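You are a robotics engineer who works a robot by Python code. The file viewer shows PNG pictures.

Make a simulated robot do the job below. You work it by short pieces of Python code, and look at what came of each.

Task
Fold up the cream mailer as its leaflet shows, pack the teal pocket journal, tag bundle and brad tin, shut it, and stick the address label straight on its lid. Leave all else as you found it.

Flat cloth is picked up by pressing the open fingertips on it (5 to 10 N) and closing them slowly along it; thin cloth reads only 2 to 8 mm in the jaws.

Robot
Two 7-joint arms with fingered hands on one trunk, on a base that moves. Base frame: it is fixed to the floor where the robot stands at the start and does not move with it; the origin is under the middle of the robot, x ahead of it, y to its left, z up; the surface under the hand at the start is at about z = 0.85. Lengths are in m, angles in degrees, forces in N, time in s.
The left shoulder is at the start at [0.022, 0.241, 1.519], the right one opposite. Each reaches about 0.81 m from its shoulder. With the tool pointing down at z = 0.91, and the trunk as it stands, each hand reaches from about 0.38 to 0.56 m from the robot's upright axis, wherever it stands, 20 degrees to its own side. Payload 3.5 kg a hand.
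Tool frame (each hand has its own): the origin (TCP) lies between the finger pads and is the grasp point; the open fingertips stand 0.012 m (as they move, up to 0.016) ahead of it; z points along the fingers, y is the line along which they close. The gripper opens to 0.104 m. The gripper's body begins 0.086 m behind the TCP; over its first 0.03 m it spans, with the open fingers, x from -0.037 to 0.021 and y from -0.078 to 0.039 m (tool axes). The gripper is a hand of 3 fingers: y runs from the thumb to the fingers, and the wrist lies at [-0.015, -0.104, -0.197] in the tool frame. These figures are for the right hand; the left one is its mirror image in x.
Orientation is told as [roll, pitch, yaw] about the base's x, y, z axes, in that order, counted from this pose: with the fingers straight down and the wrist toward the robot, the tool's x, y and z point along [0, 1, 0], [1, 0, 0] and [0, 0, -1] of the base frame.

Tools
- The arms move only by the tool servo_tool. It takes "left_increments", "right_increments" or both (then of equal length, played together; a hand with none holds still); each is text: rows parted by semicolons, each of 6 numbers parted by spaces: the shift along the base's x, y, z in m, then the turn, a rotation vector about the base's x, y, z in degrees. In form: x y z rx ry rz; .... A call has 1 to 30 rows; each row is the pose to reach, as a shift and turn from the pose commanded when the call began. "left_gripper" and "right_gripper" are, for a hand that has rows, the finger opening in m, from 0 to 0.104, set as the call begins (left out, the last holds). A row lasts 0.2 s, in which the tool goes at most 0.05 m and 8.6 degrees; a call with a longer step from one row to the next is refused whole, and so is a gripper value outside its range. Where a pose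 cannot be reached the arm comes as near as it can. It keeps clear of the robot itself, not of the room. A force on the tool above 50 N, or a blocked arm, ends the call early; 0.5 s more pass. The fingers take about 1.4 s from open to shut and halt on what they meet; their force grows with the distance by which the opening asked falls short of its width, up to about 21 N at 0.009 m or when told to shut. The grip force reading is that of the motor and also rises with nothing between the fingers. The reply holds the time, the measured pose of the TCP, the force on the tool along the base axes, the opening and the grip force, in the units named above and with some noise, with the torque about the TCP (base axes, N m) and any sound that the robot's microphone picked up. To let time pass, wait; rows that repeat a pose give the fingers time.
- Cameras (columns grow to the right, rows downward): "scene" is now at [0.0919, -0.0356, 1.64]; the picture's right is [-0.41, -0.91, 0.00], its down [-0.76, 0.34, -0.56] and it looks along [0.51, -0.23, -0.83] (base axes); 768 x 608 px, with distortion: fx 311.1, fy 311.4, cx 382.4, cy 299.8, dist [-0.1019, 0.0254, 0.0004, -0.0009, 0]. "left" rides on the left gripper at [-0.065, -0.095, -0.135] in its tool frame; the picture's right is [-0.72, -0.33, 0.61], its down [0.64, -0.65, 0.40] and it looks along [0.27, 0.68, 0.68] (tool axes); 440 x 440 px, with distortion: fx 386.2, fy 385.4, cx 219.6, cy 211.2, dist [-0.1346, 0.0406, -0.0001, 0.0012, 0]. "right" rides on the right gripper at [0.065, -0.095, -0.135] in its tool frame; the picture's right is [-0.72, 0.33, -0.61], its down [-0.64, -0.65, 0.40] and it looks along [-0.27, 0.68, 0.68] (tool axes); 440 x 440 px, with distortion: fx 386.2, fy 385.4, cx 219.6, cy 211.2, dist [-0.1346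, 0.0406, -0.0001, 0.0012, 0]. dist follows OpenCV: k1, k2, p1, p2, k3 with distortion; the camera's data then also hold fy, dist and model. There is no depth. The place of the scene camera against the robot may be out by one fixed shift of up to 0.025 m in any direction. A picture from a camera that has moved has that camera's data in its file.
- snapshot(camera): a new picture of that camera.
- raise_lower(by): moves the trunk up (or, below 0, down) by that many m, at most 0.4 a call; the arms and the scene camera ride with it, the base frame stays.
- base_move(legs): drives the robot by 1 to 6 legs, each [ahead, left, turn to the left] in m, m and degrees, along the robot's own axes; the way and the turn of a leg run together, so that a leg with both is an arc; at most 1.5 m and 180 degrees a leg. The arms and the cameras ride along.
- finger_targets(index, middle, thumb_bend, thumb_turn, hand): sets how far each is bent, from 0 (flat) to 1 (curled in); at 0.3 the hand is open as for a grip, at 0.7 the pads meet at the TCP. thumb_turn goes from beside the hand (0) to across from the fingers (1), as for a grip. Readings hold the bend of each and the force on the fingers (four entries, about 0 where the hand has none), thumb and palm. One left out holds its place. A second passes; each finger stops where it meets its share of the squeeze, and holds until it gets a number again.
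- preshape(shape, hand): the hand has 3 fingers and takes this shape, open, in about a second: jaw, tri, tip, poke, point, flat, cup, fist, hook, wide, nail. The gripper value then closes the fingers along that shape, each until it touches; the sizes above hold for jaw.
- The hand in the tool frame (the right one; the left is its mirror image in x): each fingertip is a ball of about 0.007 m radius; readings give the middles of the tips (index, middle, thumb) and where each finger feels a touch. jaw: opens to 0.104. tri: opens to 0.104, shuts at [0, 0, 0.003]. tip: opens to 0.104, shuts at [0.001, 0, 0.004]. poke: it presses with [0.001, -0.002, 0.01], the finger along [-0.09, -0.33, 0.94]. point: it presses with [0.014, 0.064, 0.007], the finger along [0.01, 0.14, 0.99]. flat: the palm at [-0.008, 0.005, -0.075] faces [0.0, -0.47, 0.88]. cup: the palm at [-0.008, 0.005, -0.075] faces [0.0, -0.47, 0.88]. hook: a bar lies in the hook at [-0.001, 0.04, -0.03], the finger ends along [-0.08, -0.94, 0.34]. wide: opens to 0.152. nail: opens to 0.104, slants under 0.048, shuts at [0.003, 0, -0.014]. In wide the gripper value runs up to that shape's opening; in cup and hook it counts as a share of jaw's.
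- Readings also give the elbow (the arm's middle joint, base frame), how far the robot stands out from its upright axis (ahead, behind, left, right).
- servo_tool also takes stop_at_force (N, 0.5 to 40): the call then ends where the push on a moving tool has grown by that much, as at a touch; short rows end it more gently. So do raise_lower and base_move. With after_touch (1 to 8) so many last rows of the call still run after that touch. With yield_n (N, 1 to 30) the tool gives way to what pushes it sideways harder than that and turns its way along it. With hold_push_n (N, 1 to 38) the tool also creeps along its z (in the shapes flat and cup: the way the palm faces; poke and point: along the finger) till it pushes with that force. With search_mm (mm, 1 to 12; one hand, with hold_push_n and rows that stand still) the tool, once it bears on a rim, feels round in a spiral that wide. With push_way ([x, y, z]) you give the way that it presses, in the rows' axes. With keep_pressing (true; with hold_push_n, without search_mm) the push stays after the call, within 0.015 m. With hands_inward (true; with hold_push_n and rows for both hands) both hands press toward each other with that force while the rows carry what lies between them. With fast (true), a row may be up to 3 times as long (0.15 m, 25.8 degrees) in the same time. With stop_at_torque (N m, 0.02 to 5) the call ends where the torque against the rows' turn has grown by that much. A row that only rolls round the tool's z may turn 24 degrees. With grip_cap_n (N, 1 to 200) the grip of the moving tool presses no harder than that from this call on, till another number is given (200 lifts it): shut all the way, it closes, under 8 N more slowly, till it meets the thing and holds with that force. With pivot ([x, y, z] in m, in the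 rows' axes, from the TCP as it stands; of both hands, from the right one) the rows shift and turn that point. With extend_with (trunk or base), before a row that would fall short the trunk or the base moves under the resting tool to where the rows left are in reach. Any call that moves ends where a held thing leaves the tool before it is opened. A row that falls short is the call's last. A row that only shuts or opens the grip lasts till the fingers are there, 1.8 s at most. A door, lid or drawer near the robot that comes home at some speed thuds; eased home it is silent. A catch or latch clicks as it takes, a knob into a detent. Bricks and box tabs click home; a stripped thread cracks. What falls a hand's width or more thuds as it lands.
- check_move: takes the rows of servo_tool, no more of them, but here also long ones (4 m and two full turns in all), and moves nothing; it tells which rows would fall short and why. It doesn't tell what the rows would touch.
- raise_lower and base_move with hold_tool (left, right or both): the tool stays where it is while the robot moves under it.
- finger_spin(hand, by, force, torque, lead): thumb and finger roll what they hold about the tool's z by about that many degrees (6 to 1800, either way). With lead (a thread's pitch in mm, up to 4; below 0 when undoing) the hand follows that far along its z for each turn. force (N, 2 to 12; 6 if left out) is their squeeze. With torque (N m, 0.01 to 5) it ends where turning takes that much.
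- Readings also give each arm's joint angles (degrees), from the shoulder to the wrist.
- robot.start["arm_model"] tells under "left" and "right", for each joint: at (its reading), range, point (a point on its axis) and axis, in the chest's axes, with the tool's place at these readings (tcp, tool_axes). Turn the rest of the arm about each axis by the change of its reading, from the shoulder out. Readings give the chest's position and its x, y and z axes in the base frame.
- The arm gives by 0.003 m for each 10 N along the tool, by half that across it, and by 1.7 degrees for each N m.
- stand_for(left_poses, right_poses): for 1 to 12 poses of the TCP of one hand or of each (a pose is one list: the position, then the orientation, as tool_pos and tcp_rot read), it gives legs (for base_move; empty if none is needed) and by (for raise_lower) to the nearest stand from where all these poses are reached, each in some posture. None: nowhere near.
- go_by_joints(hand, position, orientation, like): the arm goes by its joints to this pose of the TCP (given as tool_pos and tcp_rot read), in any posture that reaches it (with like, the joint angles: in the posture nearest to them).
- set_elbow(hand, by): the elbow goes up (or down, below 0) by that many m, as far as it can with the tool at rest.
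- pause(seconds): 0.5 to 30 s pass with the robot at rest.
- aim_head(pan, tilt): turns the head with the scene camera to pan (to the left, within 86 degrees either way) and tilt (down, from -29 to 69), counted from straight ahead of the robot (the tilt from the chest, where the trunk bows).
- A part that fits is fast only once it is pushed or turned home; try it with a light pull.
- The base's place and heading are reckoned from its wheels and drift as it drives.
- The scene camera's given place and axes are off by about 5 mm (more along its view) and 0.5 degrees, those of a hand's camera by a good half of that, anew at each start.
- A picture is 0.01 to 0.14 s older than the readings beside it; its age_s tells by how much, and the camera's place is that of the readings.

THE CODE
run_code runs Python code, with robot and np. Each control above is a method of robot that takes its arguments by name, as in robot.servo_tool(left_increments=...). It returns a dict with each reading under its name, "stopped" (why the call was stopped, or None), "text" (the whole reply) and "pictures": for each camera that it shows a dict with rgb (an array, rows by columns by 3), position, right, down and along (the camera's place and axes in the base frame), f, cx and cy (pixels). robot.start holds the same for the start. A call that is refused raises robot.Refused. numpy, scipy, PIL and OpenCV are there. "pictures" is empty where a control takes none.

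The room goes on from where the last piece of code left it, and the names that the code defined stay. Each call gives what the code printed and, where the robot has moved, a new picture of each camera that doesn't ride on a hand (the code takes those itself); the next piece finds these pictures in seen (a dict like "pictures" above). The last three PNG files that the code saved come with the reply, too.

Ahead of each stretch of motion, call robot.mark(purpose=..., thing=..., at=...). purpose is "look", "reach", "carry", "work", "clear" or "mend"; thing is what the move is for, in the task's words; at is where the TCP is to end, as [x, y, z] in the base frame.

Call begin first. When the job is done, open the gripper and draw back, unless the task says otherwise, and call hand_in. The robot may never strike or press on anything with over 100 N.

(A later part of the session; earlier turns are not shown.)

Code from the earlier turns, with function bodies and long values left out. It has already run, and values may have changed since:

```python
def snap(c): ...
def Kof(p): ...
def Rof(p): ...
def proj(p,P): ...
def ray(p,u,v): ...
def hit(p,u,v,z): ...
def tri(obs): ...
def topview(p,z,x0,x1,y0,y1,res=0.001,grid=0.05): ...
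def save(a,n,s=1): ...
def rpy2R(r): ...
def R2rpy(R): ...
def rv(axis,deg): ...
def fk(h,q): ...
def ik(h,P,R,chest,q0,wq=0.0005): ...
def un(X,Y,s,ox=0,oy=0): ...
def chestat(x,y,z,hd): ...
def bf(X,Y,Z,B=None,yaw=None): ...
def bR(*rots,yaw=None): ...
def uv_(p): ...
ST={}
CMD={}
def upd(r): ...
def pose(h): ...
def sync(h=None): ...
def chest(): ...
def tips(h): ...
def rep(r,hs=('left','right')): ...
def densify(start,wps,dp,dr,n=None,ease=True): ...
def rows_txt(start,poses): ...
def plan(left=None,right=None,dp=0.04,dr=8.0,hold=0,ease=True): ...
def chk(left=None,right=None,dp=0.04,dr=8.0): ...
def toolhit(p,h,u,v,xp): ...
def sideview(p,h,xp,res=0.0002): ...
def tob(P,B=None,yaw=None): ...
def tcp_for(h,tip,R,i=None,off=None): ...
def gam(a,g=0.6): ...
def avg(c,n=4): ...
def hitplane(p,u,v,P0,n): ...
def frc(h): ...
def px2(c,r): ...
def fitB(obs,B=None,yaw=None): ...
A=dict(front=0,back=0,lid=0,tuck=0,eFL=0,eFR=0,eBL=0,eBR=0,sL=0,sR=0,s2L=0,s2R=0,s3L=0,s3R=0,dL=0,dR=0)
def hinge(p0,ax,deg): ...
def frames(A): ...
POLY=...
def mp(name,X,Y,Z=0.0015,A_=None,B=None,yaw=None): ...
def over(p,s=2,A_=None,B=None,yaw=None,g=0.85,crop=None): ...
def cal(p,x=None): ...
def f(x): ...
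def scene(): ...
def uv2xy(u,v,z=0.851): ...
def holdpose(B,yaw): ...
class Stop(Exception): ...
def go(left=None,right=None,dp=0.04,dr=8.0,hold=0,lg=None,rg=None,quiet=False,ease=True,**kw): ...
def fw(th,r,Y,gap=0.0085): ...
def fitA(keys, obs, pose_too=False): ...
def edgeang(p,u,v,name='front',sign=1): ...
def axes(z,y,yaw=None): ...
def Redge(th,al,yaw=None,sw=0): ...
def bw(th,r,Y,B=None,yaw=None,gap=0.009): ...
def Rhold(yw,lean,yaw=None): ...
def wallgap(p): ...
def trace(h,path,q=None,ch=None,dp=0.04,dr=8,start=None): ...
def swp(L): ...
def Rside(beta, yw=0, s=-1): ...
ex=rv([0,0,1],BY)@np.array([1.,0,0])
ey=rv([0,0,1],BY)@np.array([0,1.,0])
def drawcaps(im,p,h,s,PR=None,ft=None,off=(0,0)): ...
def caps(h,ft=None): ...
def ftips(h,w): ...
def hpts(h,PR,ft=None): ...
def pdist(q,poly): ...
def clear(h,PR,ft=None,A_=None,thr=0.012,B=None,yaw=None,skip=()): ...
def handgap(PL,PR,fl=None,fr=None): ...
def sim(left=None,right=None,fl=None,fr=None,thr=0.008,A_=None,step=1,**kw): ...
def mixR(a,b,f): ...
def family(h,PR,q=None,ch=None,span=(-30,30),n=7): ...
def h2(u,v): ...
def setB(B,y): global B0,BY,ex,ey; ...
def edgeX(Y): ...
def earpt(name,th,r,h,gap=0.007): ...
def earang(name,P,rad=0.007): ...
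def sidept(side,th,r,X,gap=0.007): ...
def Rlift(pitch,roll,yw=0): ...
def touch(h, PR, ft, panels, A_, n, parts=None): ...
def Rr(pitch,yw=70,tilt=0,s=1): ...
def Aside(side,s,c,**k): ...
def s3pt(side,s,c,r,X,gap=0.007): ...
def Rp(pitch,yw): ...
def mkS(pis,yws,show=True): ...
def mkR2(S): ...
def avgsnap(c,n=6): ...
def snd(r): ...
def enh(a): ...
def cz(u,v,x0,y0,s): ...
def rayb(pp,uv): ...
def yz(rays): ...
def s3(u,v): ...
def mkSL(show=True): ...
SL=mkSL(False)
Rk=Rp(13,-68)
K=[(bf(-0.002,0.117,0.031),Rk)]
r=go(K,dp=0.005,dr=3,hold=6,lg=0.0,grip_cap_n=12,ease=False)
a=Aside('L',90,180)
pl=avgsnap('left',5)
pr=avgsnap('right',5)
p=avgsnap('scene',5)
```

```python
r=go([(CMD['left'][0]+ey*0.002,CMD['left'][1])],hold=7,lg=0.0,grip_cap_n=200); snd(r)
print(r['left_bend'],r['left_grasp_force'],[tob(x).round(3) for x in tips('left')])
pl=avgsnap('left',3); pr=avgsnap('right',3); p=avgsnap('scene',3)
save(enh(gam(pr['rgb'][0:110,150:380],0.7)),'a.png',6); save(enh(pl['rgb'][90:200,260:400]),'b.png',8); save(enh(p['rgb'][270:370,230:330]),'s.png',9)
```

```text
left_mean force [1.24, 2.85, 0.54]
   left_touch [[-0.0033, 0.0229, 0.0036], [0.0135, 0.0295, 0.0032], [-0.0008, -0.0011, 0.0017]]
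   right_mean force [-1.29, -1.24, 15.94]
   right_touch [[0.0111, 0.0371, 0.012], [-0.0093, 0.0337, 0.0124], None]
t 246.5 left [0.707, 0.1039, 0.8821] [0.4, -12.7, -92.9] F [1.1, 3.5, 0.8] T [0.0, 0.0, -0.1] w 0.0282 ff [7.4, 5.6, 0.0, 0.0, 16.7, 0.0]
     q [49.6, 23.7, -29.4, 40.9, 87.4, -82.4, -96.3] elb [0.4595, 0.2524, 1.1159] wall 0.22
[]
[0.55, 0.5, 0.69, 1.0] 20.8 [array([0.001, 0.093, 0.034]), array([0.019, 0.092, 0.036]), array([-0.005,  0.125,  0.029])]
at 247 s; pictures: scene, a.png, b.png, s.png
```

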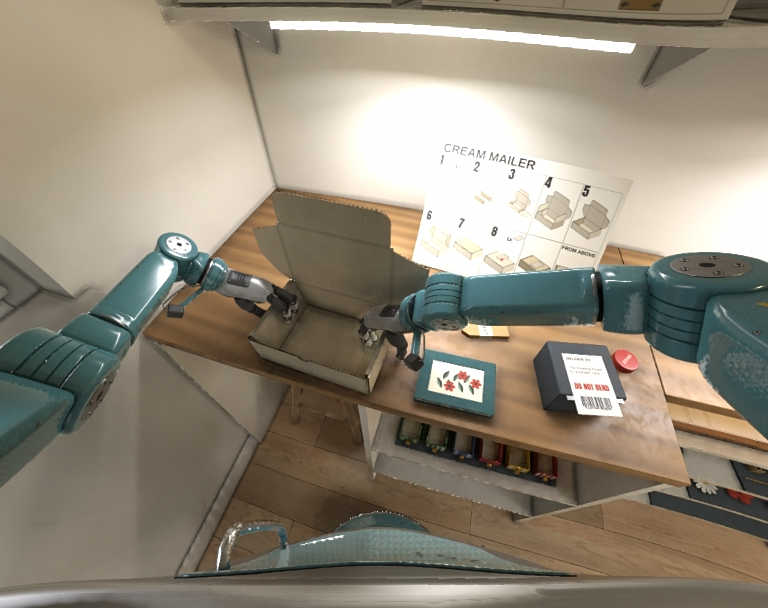

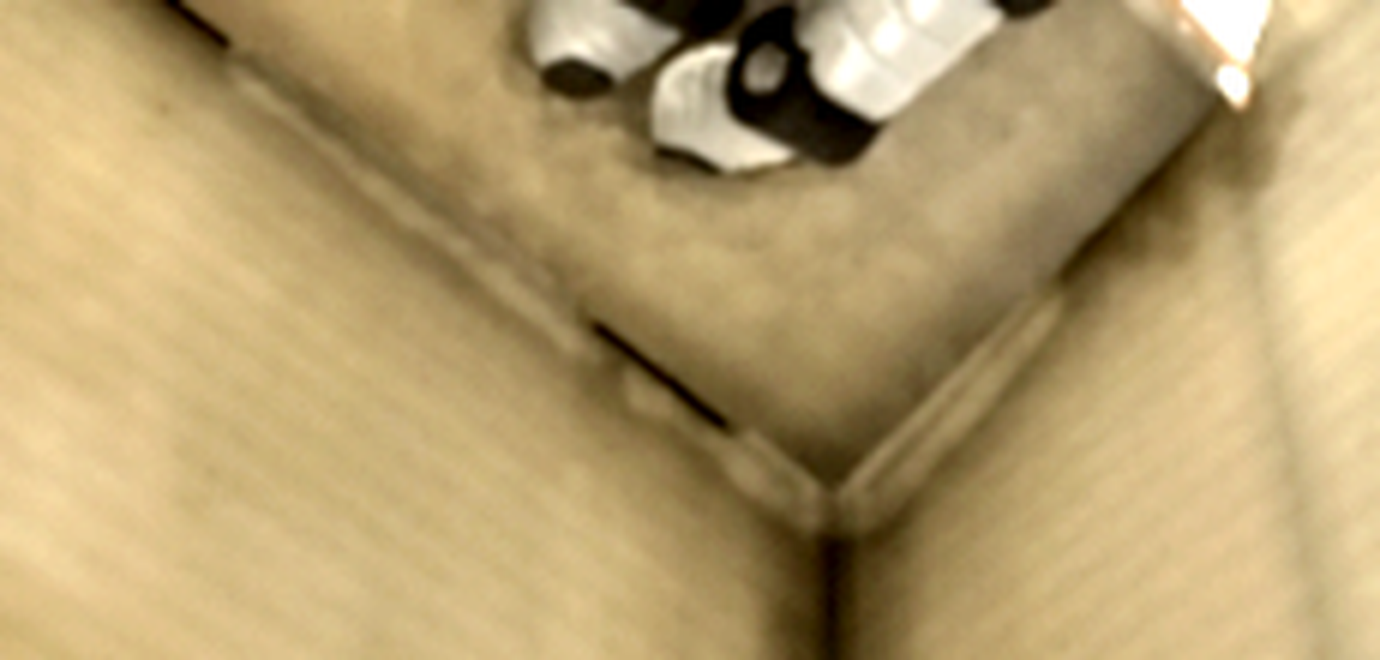

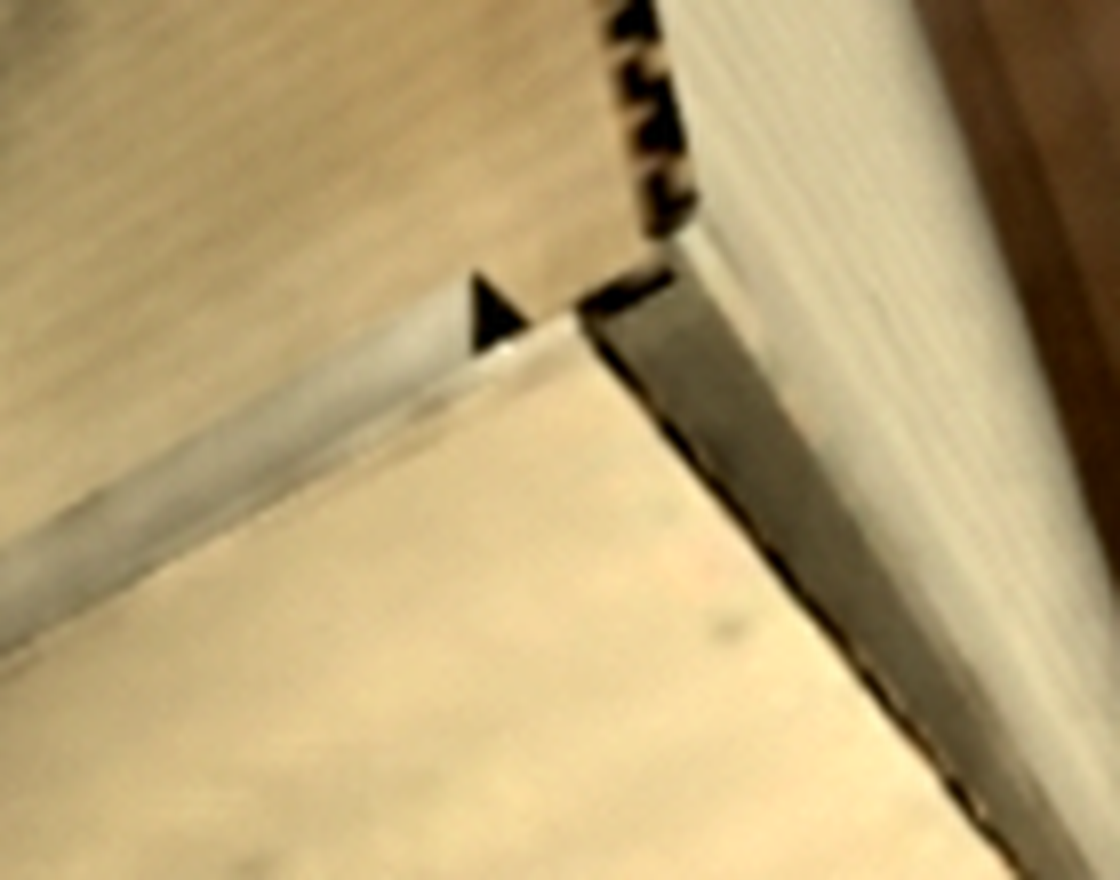

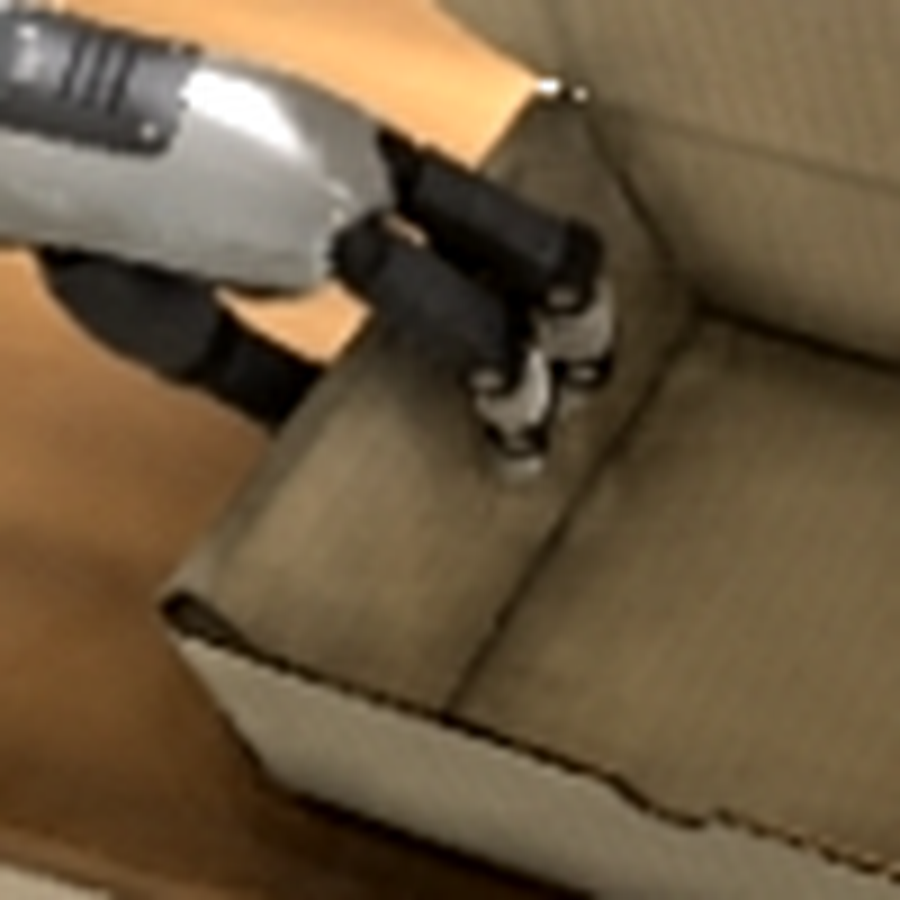

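```python
Pc,Rc=CMD['left']; pv=tips('left')[2]
Rr_=rv(ex,-8)
Pn=pv+Rr_@(Pc-pv); print(tob(pv+Rr_@(tips('left')[0]-pv))-tob(tips('left')[0]))
r=go([(Pn,Rr_@Rc)],dr=2,hold=4,lg=0.0,ease=False); snd(r)
print(r['left_bend'],r['left_grasp_force'],[tob(x).round(3) for x in tips('left')])
pl=avgsnap('left',3); pr=avgsnap('right',3); p=avgsnap('scene',3)
save(enh(gam(pr['rgb'][0:110,150:380],0.7)),'a.png',6); save(enh(pl['rgb'][60:200,240:400]),'b.png',7); save(enh(p['rgb'][270:370,230:330]),'s.png',9)
```

```text
[4.72712147e-17 9.54376002e-04 4.47543216e-03]
   left_mean force [1.18, 3.99, 0.02]
   left_touch [[-0.0041, 0.0228, 0.0042], [0.0132, 0.0288, 0.0046], [-0.0013, -0.0012, 0.0031]]
   right_mean force [-2.3, -1.69, 15.99]
   right_touch [[0.0101, 0.0364, 0.0108], [-0.0084, 0.0338, 0.0123], None]
t 248.2 left [0.7064, 0.1043, 0.8809] [-3.1, -19.7, -92.1] F [0.4, 4.4, -0.1] T [0.2, -0.02, -0.12] w 0.026 ff [7.0, 5.6, 0.0, 0.0, 18.3, 0.0]
     q [61.4, 17.0, -28.2, 9.7, 90.2, -87.9, -112.8] elb [0.4961, 0.2141, 1.1665] wall 0.26
[]
[0.55, 0.5, 0.72, 1.0] 20.9 [array([-0.   ,  0.093,  0.036]), array([0.019, 0.093, 0.037]), array([-0.005,  0.124,  0.026])]
at 248 s; pictures: scene, a.png, b.png, s.png
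```

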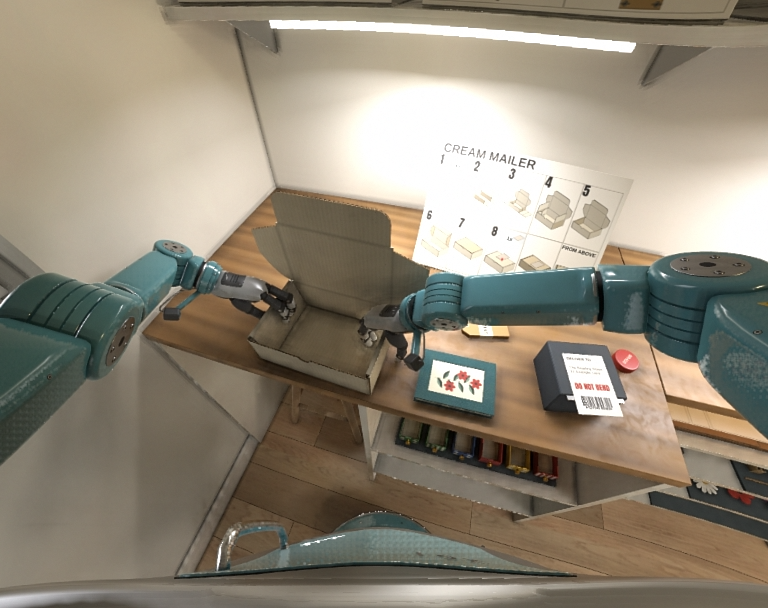

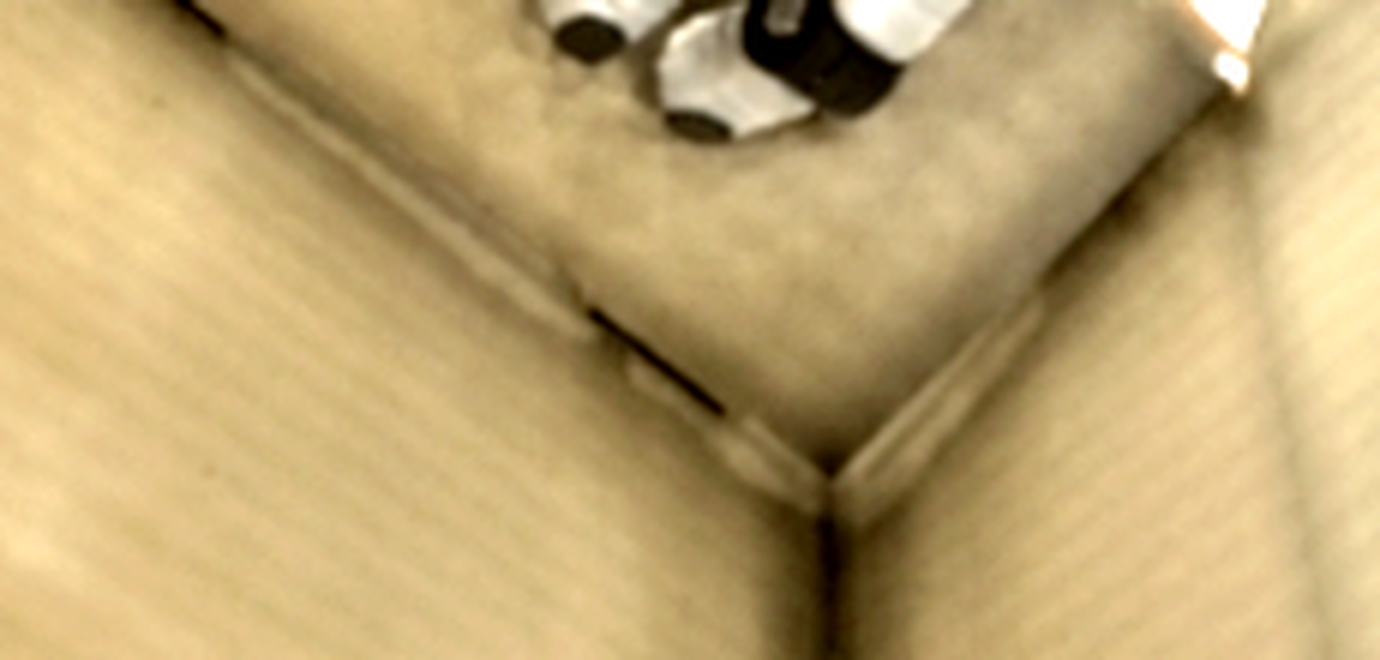

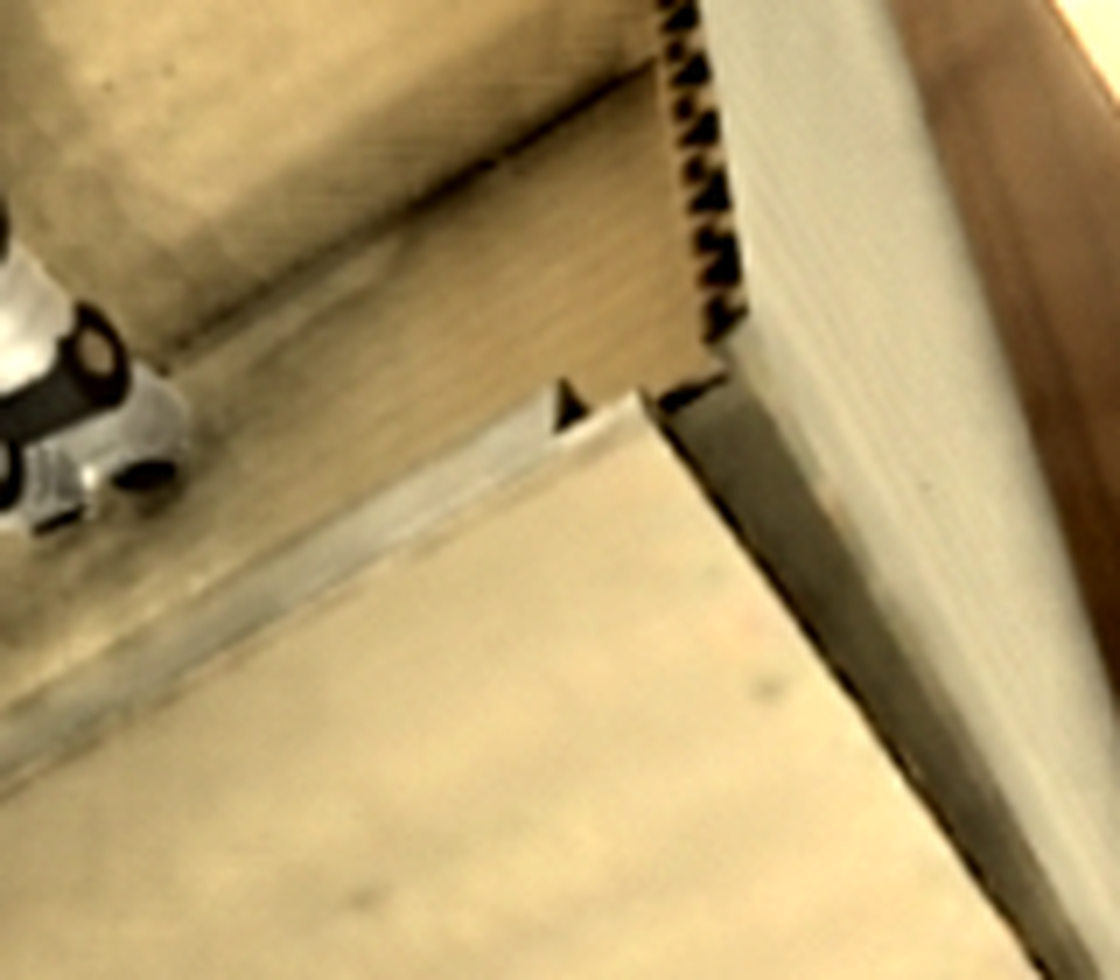

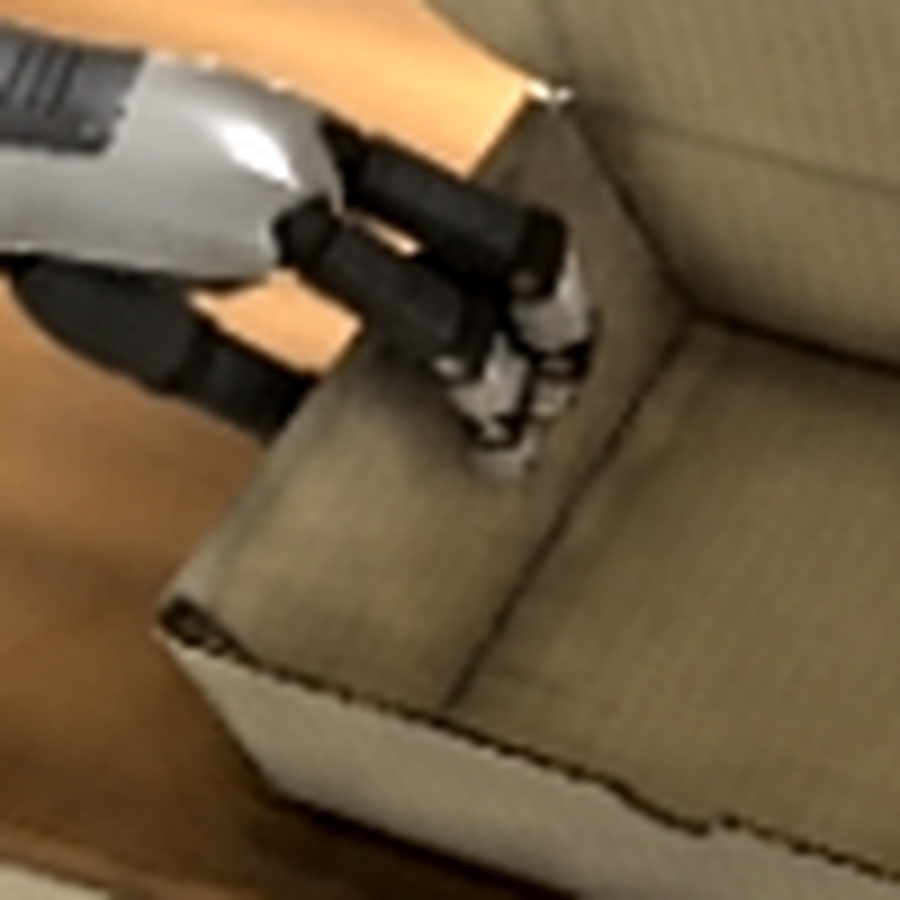

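```python
ps=avgsnap('scene',6); pl=avgsnap('left',4); pr=avgsnap('right',4)
save(gam(ps['rgb'],0.85),'s.png',1.5)
save(gam(ps['rgb'],0.85)[170:400,150:450],'sc.png',4)
save(np.hstack([gam(pl['rgb'],0.85),gam(pr['rgb'],0.85)]),'h.png',2)
print(POLY)
```

```text
{'base': [(-0.0805, -0.1215), (-0.0805, 0.1215), (0.0805, 0.1215), (0.0805, -0.1215)], 'front': [(-0.0805, -0.118), (-0.1545, -0.118), (-0.1545, -0.011), (-0.144, 0), (-0.1545, 0.011), (-0.1545, 0.118), (-0.0805, 0.118)], 'back': [(0.0805, -0.118), (0.154, -0.118), (0.154, 0.118), (0.0805, 0.118)], 'lid': [(0.154, -0.109), (0.309, -0.109), (0.309, 0.109), (0.154, 0.109)], 'tuck': [(0.309, -0.106), (0.362, -0.106), (0.377, -0.091), (0.377, 0.091), (0.362, 0.106), (0.309, 0.106)], 'eFL': [(-0.084, 0.118), (-0.152, 0.118), (-0.149, 0.168), (-0.136, 0.193), (-0.084, 0.193)], 'eBL': [(0.083, 0.118), (0.151, 0.118), (0.148, 0.168), (0.135, 0.193), (0.083, 0.193)], 'sL': [(-0.082, 0.1215), (-0.082, 0.1965), (0.081, 0.1965), (0.081, 0.1215)], 's2L': [(-0.078, 0.1965), (-0.078, 0.2025), (0.077, 0.2025), (0.077, 0.1965)], 's3L': [(-0.078, 0.2025), (-0.075, 0.2735), (0.074, 0.2735), (0.077, 0.2025)], 'dL': [(0.155, 0.109), (0.16, 0.125), (0.175, 0.145), (0.195, 0.161), (0.22, 0.1735), (0.277, 0.1735), (0.301, 0.109)], 'eFR': [(-0.084, -0.118), (-0.152, -0.118), (-0.149, -0.168), (-0.136, -0.193), (-0.084, -0.193)], 'eBR': [(0.083, -0.118), (0.151, -0.118), (0.148, -0.168), (0.135, -0.193), (0.083, -0.193)], 'sR': [(-0.082, -0.1215), (-0.082, -0.1965), (0.081, -0.1965), (0.081, -0.1215)], 's2R': [(-0.078, -0.1965), (-0.078, -0.2025), (0.077, -0.2025), (0.077, -0.1965)], 's3R': [(-0.078, -0.2025), (-0.075, -0.2735), (0.074, -0.2735), (0.077, -0.2025)], 'dR': [(0.155, -0.109), (0.16, -0.125), (0.175, -0.145), (0.195, -0.161),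 (0.22, -0.1735), (0.277, -0.1735), (0.301, -0.109)]}
at 248 s; pictures: s.png, sc.png, h.png
```

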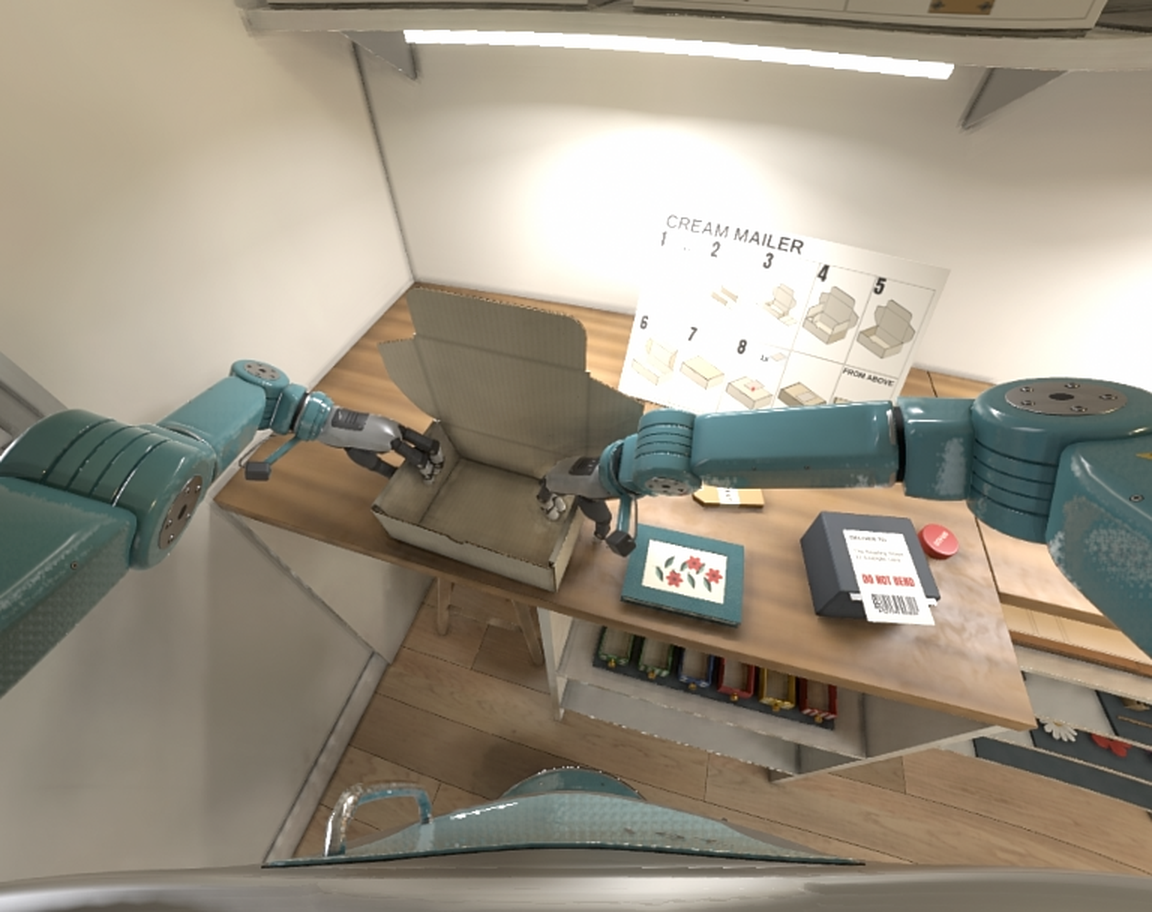

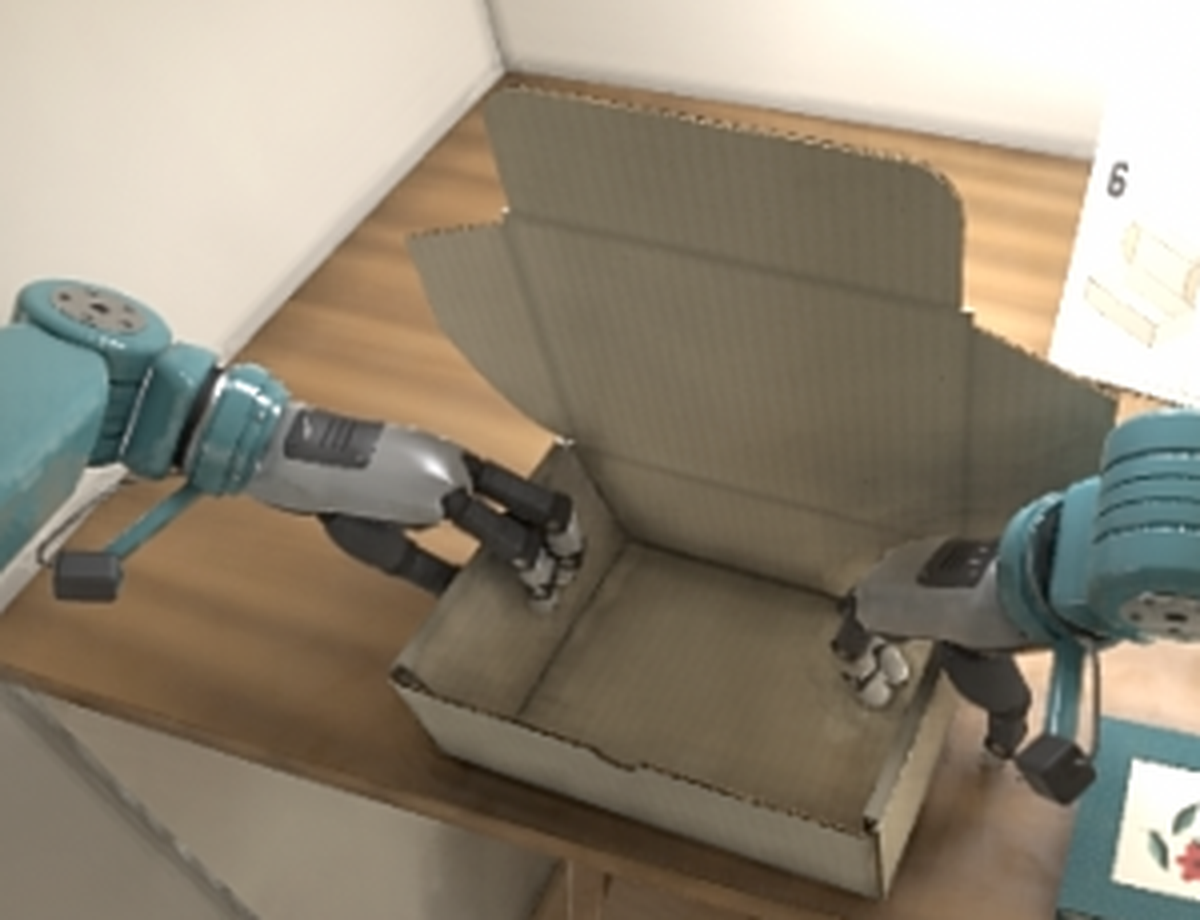

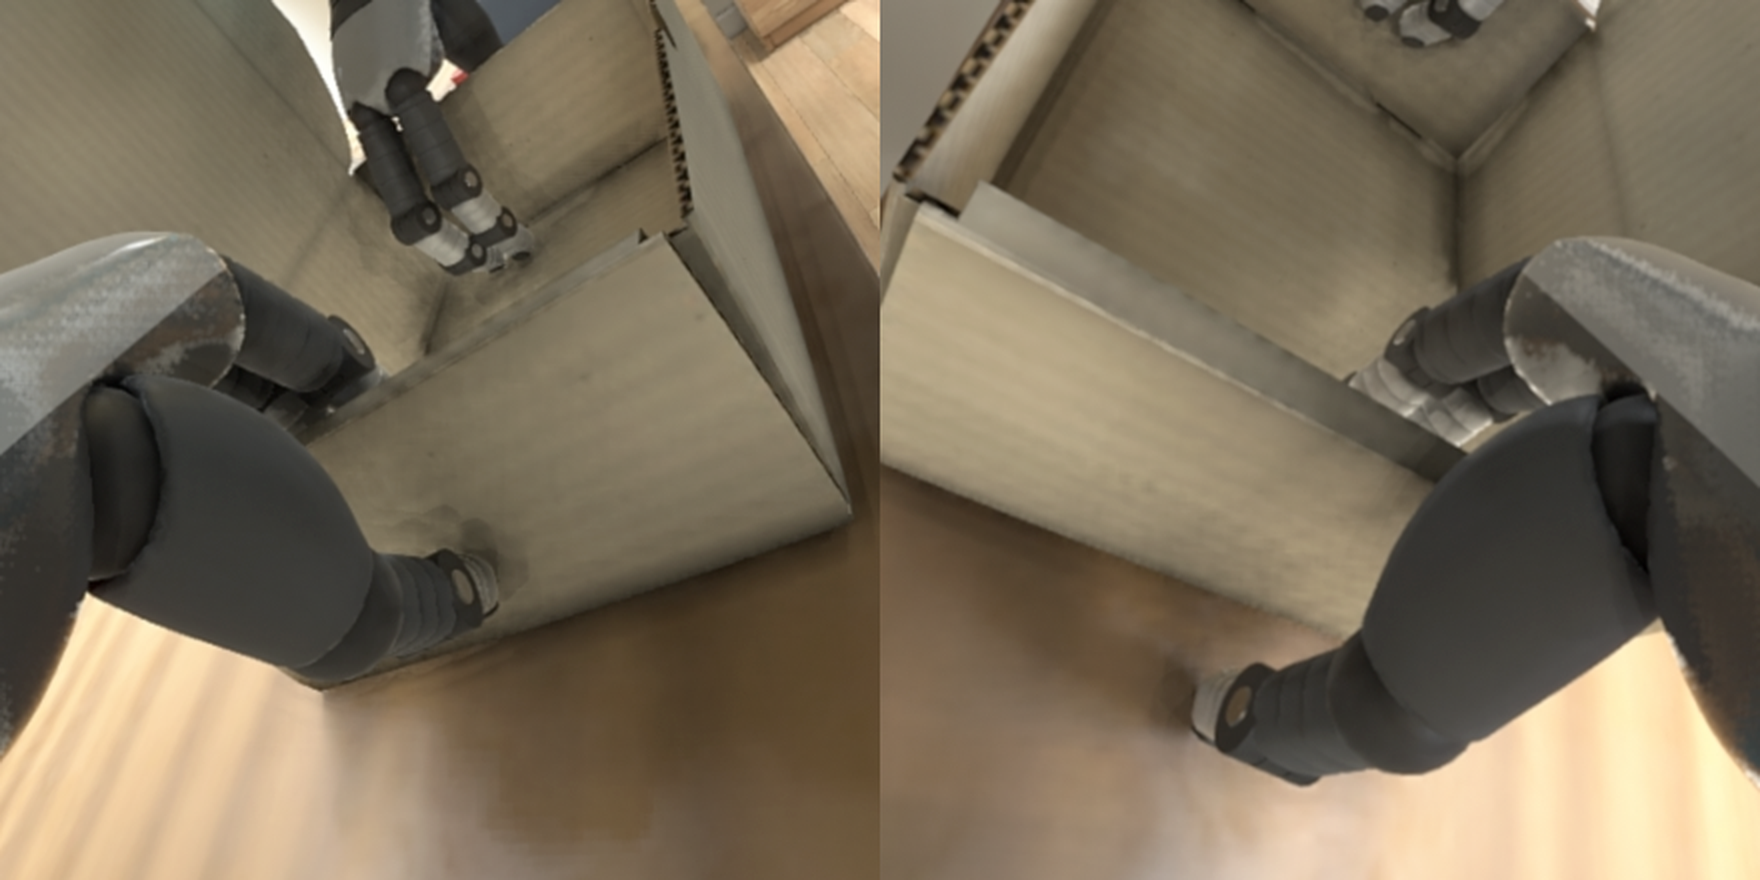

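```python
pr=avgsnap('right',10); pl=avgsnap('left',10)
a=pr['rgb'][0:120,160:380]
save(enh(a),'a.png',7)
b=pl['rgb'][70:290,280:440]
save(enh(b),'b.png',6)
Aj=Aside('L',90,164)
save(np.hstack([over(pl,2,Aj),over(pr,2,Aj)]),'c.png',1)
```

```text
at 248 s; pictures: a.png, b.png, c.png
```

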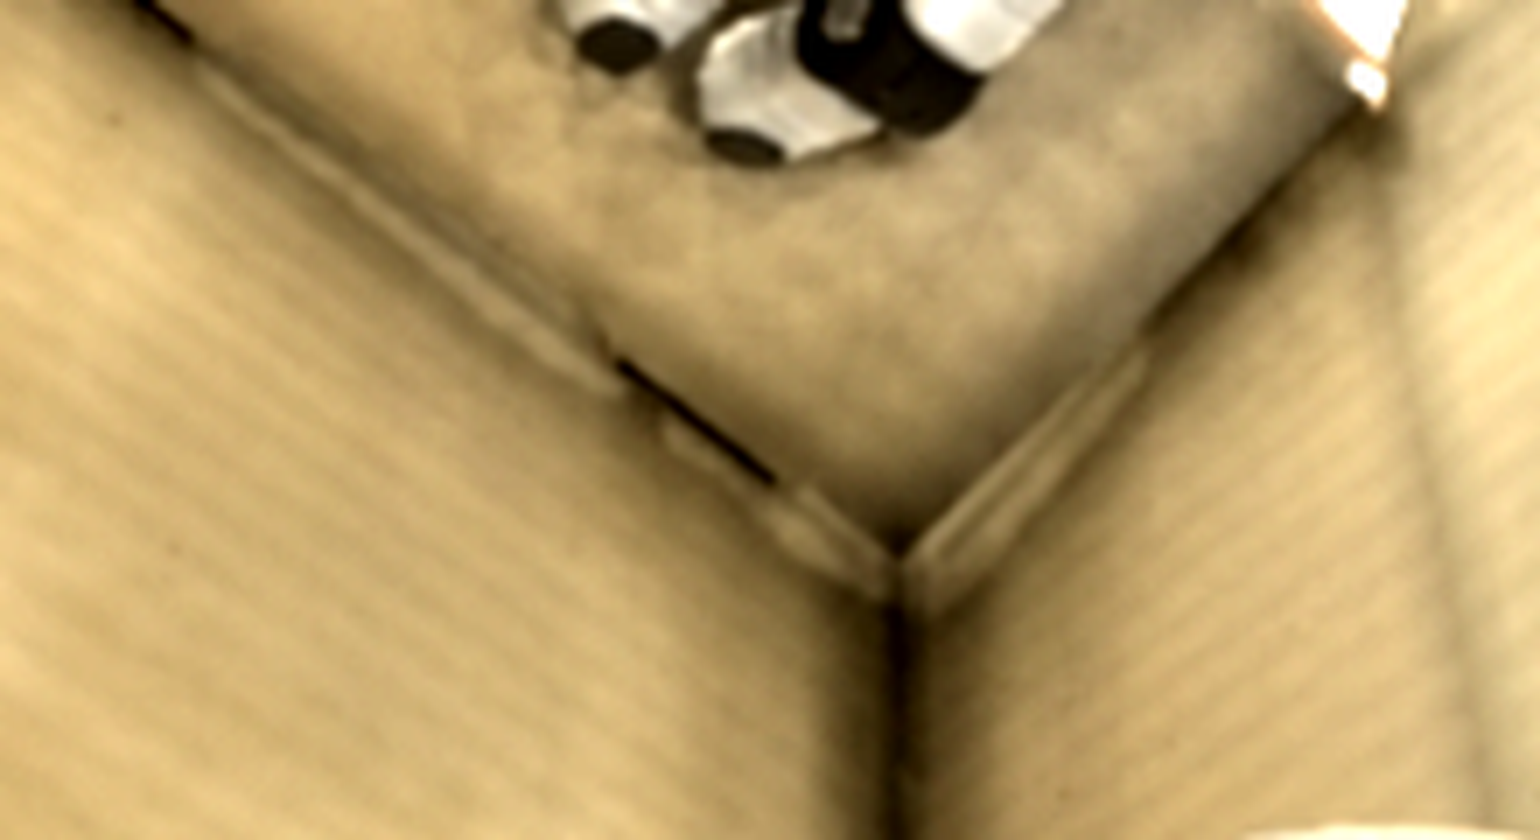

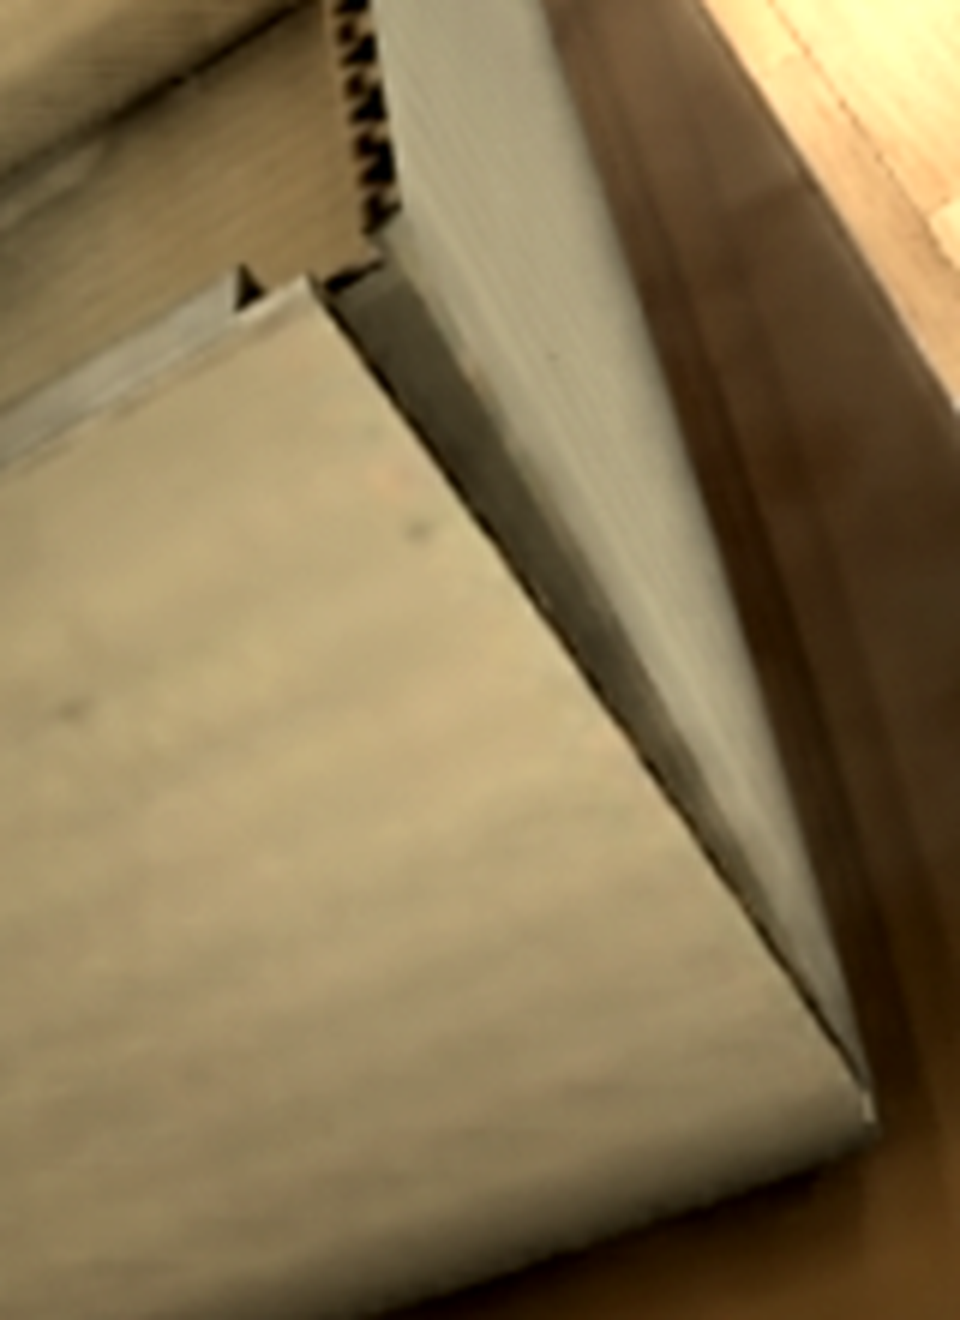

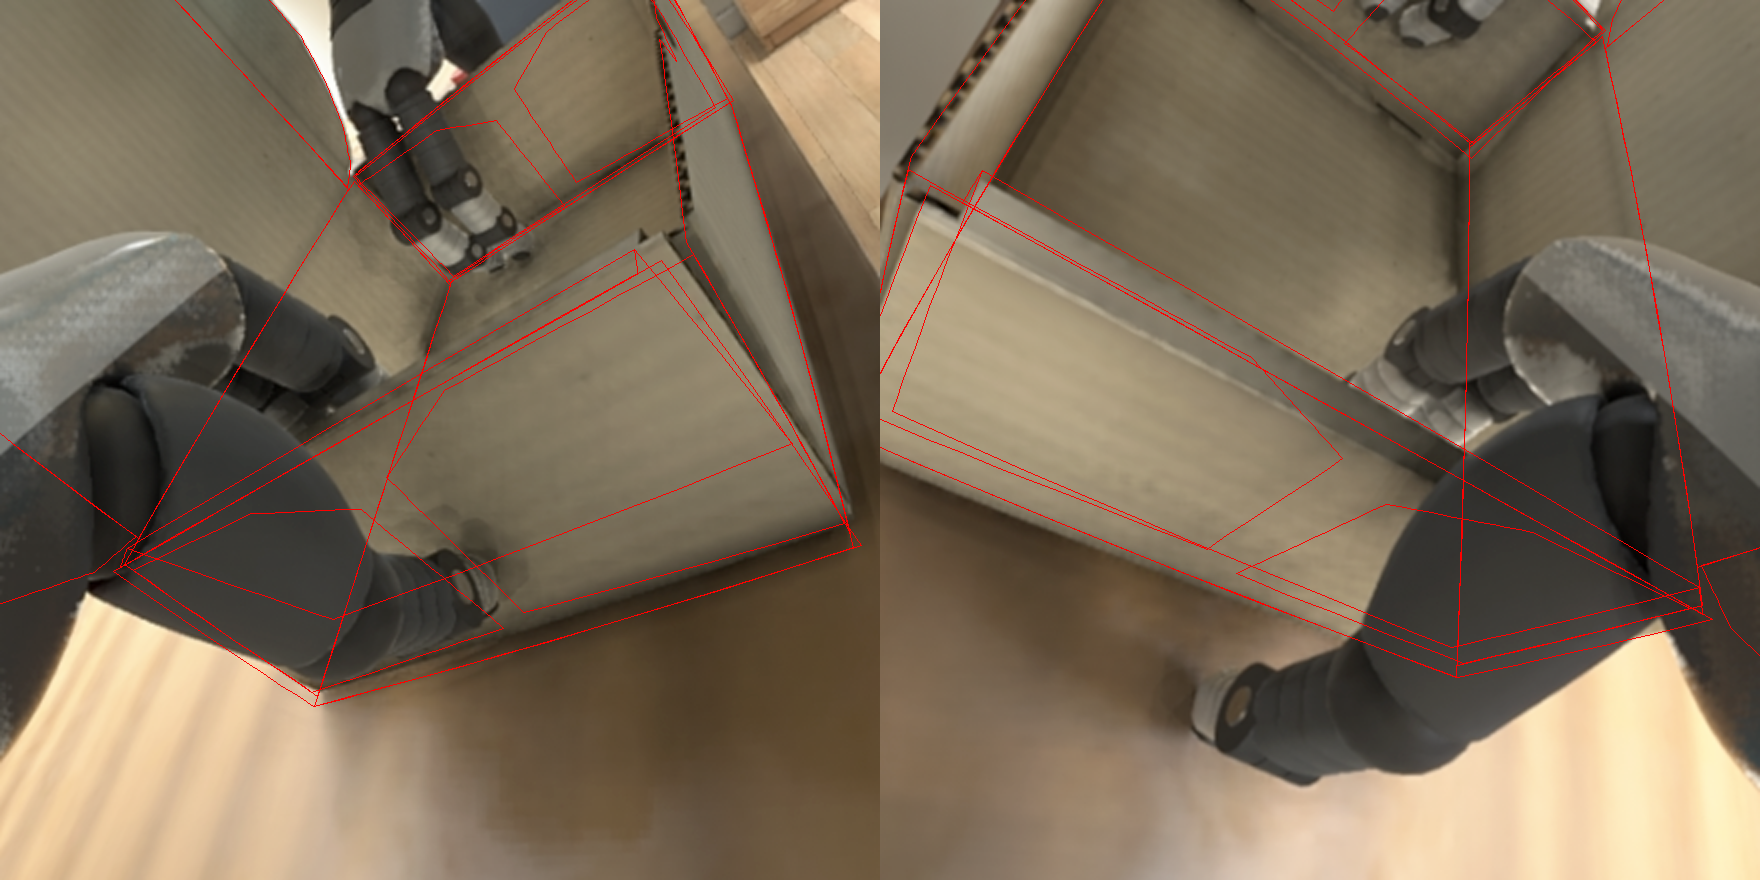

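```python
print(ST['left_fingertips'],ST['left_width'],ST.get('left_finger bends'),[k for k in ST if k.startswith('left')])
print(tob(pose('left')[0]),tob(CMD['left'][0]))
Aj={**A,'sL':90,'s2L':85,'s3L':72}
for pit,yw in [(10,-70),(5,-70),(0,-70),(0,-76),(-4,-76),(5,-78),(0,-84)]:
    R=Rp(pit,yw); P=bf(0.004,0.108,0.018)
    print(pit,yw); trace('left',[(P,R)])
    for w in (0.045,0.01):
        ft=ftips('left',w); print('   ',w,[tob(P+R@np.array(t)).round(3) for t in ft],clear('left',(P,R),ft,Aj,0.008))
```

```text
[[-0.0063, 0.0272, 0.0039], [0.011, 0.0343, 0.0037], [0.0011, -0.0051, 0.0019]] 0.026 None ['left_tool_pos', 'left_tcp_rot', 'left_wrist_force', 'left_ft_torque', 'left_width', 'left_grasp_force', 'left_shape', 'left_bend', 'left_finger forces', 'left_fingertips', 'left_joint angles', 'left_elbow', "left joints allow a turn about the tool's z of", 'left_touch', 'left_mean force', 'left_still pressing with', 'left hand out of reach, approached as far as the arm can']
[-0.00428832  0.1198991   0.0299    ] [-0.002       0.1192974   0.03183381]
10 -70
0 [  66.   12.  -34.    3.   86.  -82. -115.] err 0.006 2 elb [0.51 0.19 1.18] wr [0.75 0.23 1.04] wall 0.290 0.169
    0.045 [array([0.009, 0.078, 0.019]), array([0.025, 0.084, 0.019]), array([-0.006,  0.136,  0.009])] {'base': ('t2', 7), 'eFL': ('t0', 4), 'sL': ('t0', -2), 's2L': ('t0', -2), 's3L': ('f1', -2), 'TABLE': ('t2', 1)}
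    0.01 [array([0.003, 0.094, 0.015]), array([0.019, 0.1  , 0.015]), array([-0.   ,  0.119,  0.012])] {'base': ('t2', 1), 'eFL': ('t2', -3), 'eBL': ('t2', -2), 'sL': ('t2', -9), 's2L': ('t0', -5), 's3L': ('f0', -8), 'TABLE': ('t2', 4)}
5 -70
0 [  67.   10.  -38.    3.   84.  -81. -112.] err 0.010 3 elb [0.51 0.18 1.18] wr [0.75 0.21 1.05] wall 0.298 0.181
    0.045 [array([0.009, 0.078, 0.016]), array([0.025, 0.084, 0.016]), array([-0.006,  0.136,  0.012])] {'base': ('f0', 6), 'eFL': ('t0', 1), 'eBL': ('t0', 8), 'sL': ('t0', -7), 's2L': ('t0', -7), 's3L': ('f1', -3), 'TABLE': ('t2', 4)}
    0.01 [array([0.003, 0.094, 0.014]), array([0.019, 0.1  , 0.014]), array([-0.   ,  0.12 ,  0.013])] {'base': ('t2', 2), 'eFL': ('t0', -4), 'eBL': ('t2', -2), 'sL': ('t0', -10), 's2L': ('t0', -10), 's3L': ('f0', -9), 'TABLE': ('t2', 5)}
0 -70
0 [  68.    9.  -42.    3.   83.  -80. -109.] err 0.013 4 elb [0.51 0.17 1.19] wr [0.76 0.2  1.06] wall 0.308 0.195
    0.045 [array([0.008, 0.078, 0.013]), array([0.024, 0.084, 0.013]), array([-0.006,  0.137,  0.014])] {'base': ('f0', 3), 'eFL': ('t0', -2), 'eBL': ('t0', 5), 'sL': ('t0', -11), 's2L': ('t0', -11), 's3L': ('t0', -5), 'TABLE': ('f0', 6)}
    0.01 [array([0.002, 0.095, 0.013]), array([0.018, 0.1  , 0.013]), array([-0.   ,  0.12 ,  0.014])] {'base': ('f0', 3), 'eFL': ('t0', -5), 'eBL': ('t2', -1), 'sL': ('t0', -15), 's2L': ('t0', -15), 's3L': ('t0', -9), 'TABLE': ('f0', 6)}
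0 -76
0 [  69.    8.  -41.    3.   81.  -82. -113.] err 0.008 3 elb [0.51 0.16 1.19] wr [0.76 0.19 1.06] wall 0.309 0.198
    0.045 [array([0.005, 0.078, 0.013]), array([0.022, 0.082, 0.013]), array([-0.003,  0.138,  0.014])] {'base': ('f0', 3), 'eFL': ('t0', 0), 'eBL': ('t0', 5), 'sL': ('t0', -10), 's2L': ('t0', -10), 's3L': ('t0', -5), 'TABLE': ('f0', 6)}
    0.01 [array([0.001, 0.095, 0.013]), array([0.018, 0.099, 0.013]), array([0.001, 0.121, 0.014])] {'base': ('f0', 3), 'eFL': ('t0', -3), 'eBL': ('t2', -2), 'sL': ('t0', -14), 's2L': ('t0', -14), 's3L': ('f0', -8), 'TABLE': ('f0', 6)}
-4 -76
0 [  69.    7.  -45.    3.   80.  -80. -111.] err 0.011 3 elb [0.51 0.16 1.19] wr [0.76 0.18 1.07] wall 0.317 0.210
    0.045 [array([0.005, 0.078, 0.011]), array([0.022, 0.082, 0.011]), array([-0.003,  0.138,  0.017])] {'base': ('f0', 1), 'eFL': ('t0', -1), 'eBL': ('t0', 3), 'sL': ('t0', -13), 's2L': ('t0', -13), 's3L': ('t0', -8), 'TABLE': ('f0', 4)}
    0.01 [array([0.001, 0.095, 0.012]), array([0.017, 0.099, 0.012]), array([0.001, 0.121, 0.015])] {'base': ('f0', 2), 'eFL': ('t0', -3), 'eBL': ('t0', -2), 'sL': ('t0', -14), 's2L': ('t0', -15), 's3L': ('t0', -12), 'TABLE': ('f0', 5)}
5 -78
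0 [  68.   10.  -38.    3.   82.  -84. -117.] err 0.003 1 elb [0.51 0.17 1.18] wr [0.76 0.21 1.05] wall 0.302 0.186
    0.045 [array([0.004, 0.078, 0.016]), array([0.021, 0.081, 0.016]), array([-0.002,  0.137,  0.012])] {'base': ('f0', 6), 'eFL': ('t0', 3), 'eBL': ('t0', 7), 'sL': ('t0', -6), 's2L': ('t0', -6), 's3L': ('f1', -1), 'TABLE': ('t2', 4)}
    0.01 [array([0.001, 0.095, 0.014]), array([0.017, 0.098, 0.014]), array([0.001, 0.12 , 0.013])] {'base': ('t2', 2), 'eFL': ('t0', -1), 'eBL': ('t2', -3), 'sL': ('t0', -9), 's2L': ('t0', -9), 's3L': ('f0', -9), 'TABLE': ('t2', 5)}
0 -84
0 [  59.   16.  -40.   30.   78.  -86. -105.] err 0.000 0 elb [0.49 0.21 1.15] wr [0.76 0.18 1.07] wall 0.260 0.206
    0.045 [array([0.001, 0.078, 0.013]), array([0.018, 0.08 , 0.013]), array([0.001, 0.138, 0.014])] {'base': ('f0', 3), 'eFL': ('t0', 2), 'eBL': ('t0', 4), 'sL': ('t0', -10), 's2L': ('t0', -10), 's3L': ('t0', -4), 'TABLE': ('f0', 6)}
    0.01 [array([-0.001,  0.095,  0.013]), array([0.016, 0.097, 0.013]), array([0.003, 0.121, 0.014])] {'base': ('f0', 3), 'eFL': ('t0', -1), 'eBL': ('t2', -3), 'sL': ('t0', -14), 's2L': ('t0', -14), 's3L': ('t0', -8), 'TABLE': ('f0', 6)}
at 248 s; pictures: none, as the robot has not moved
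```

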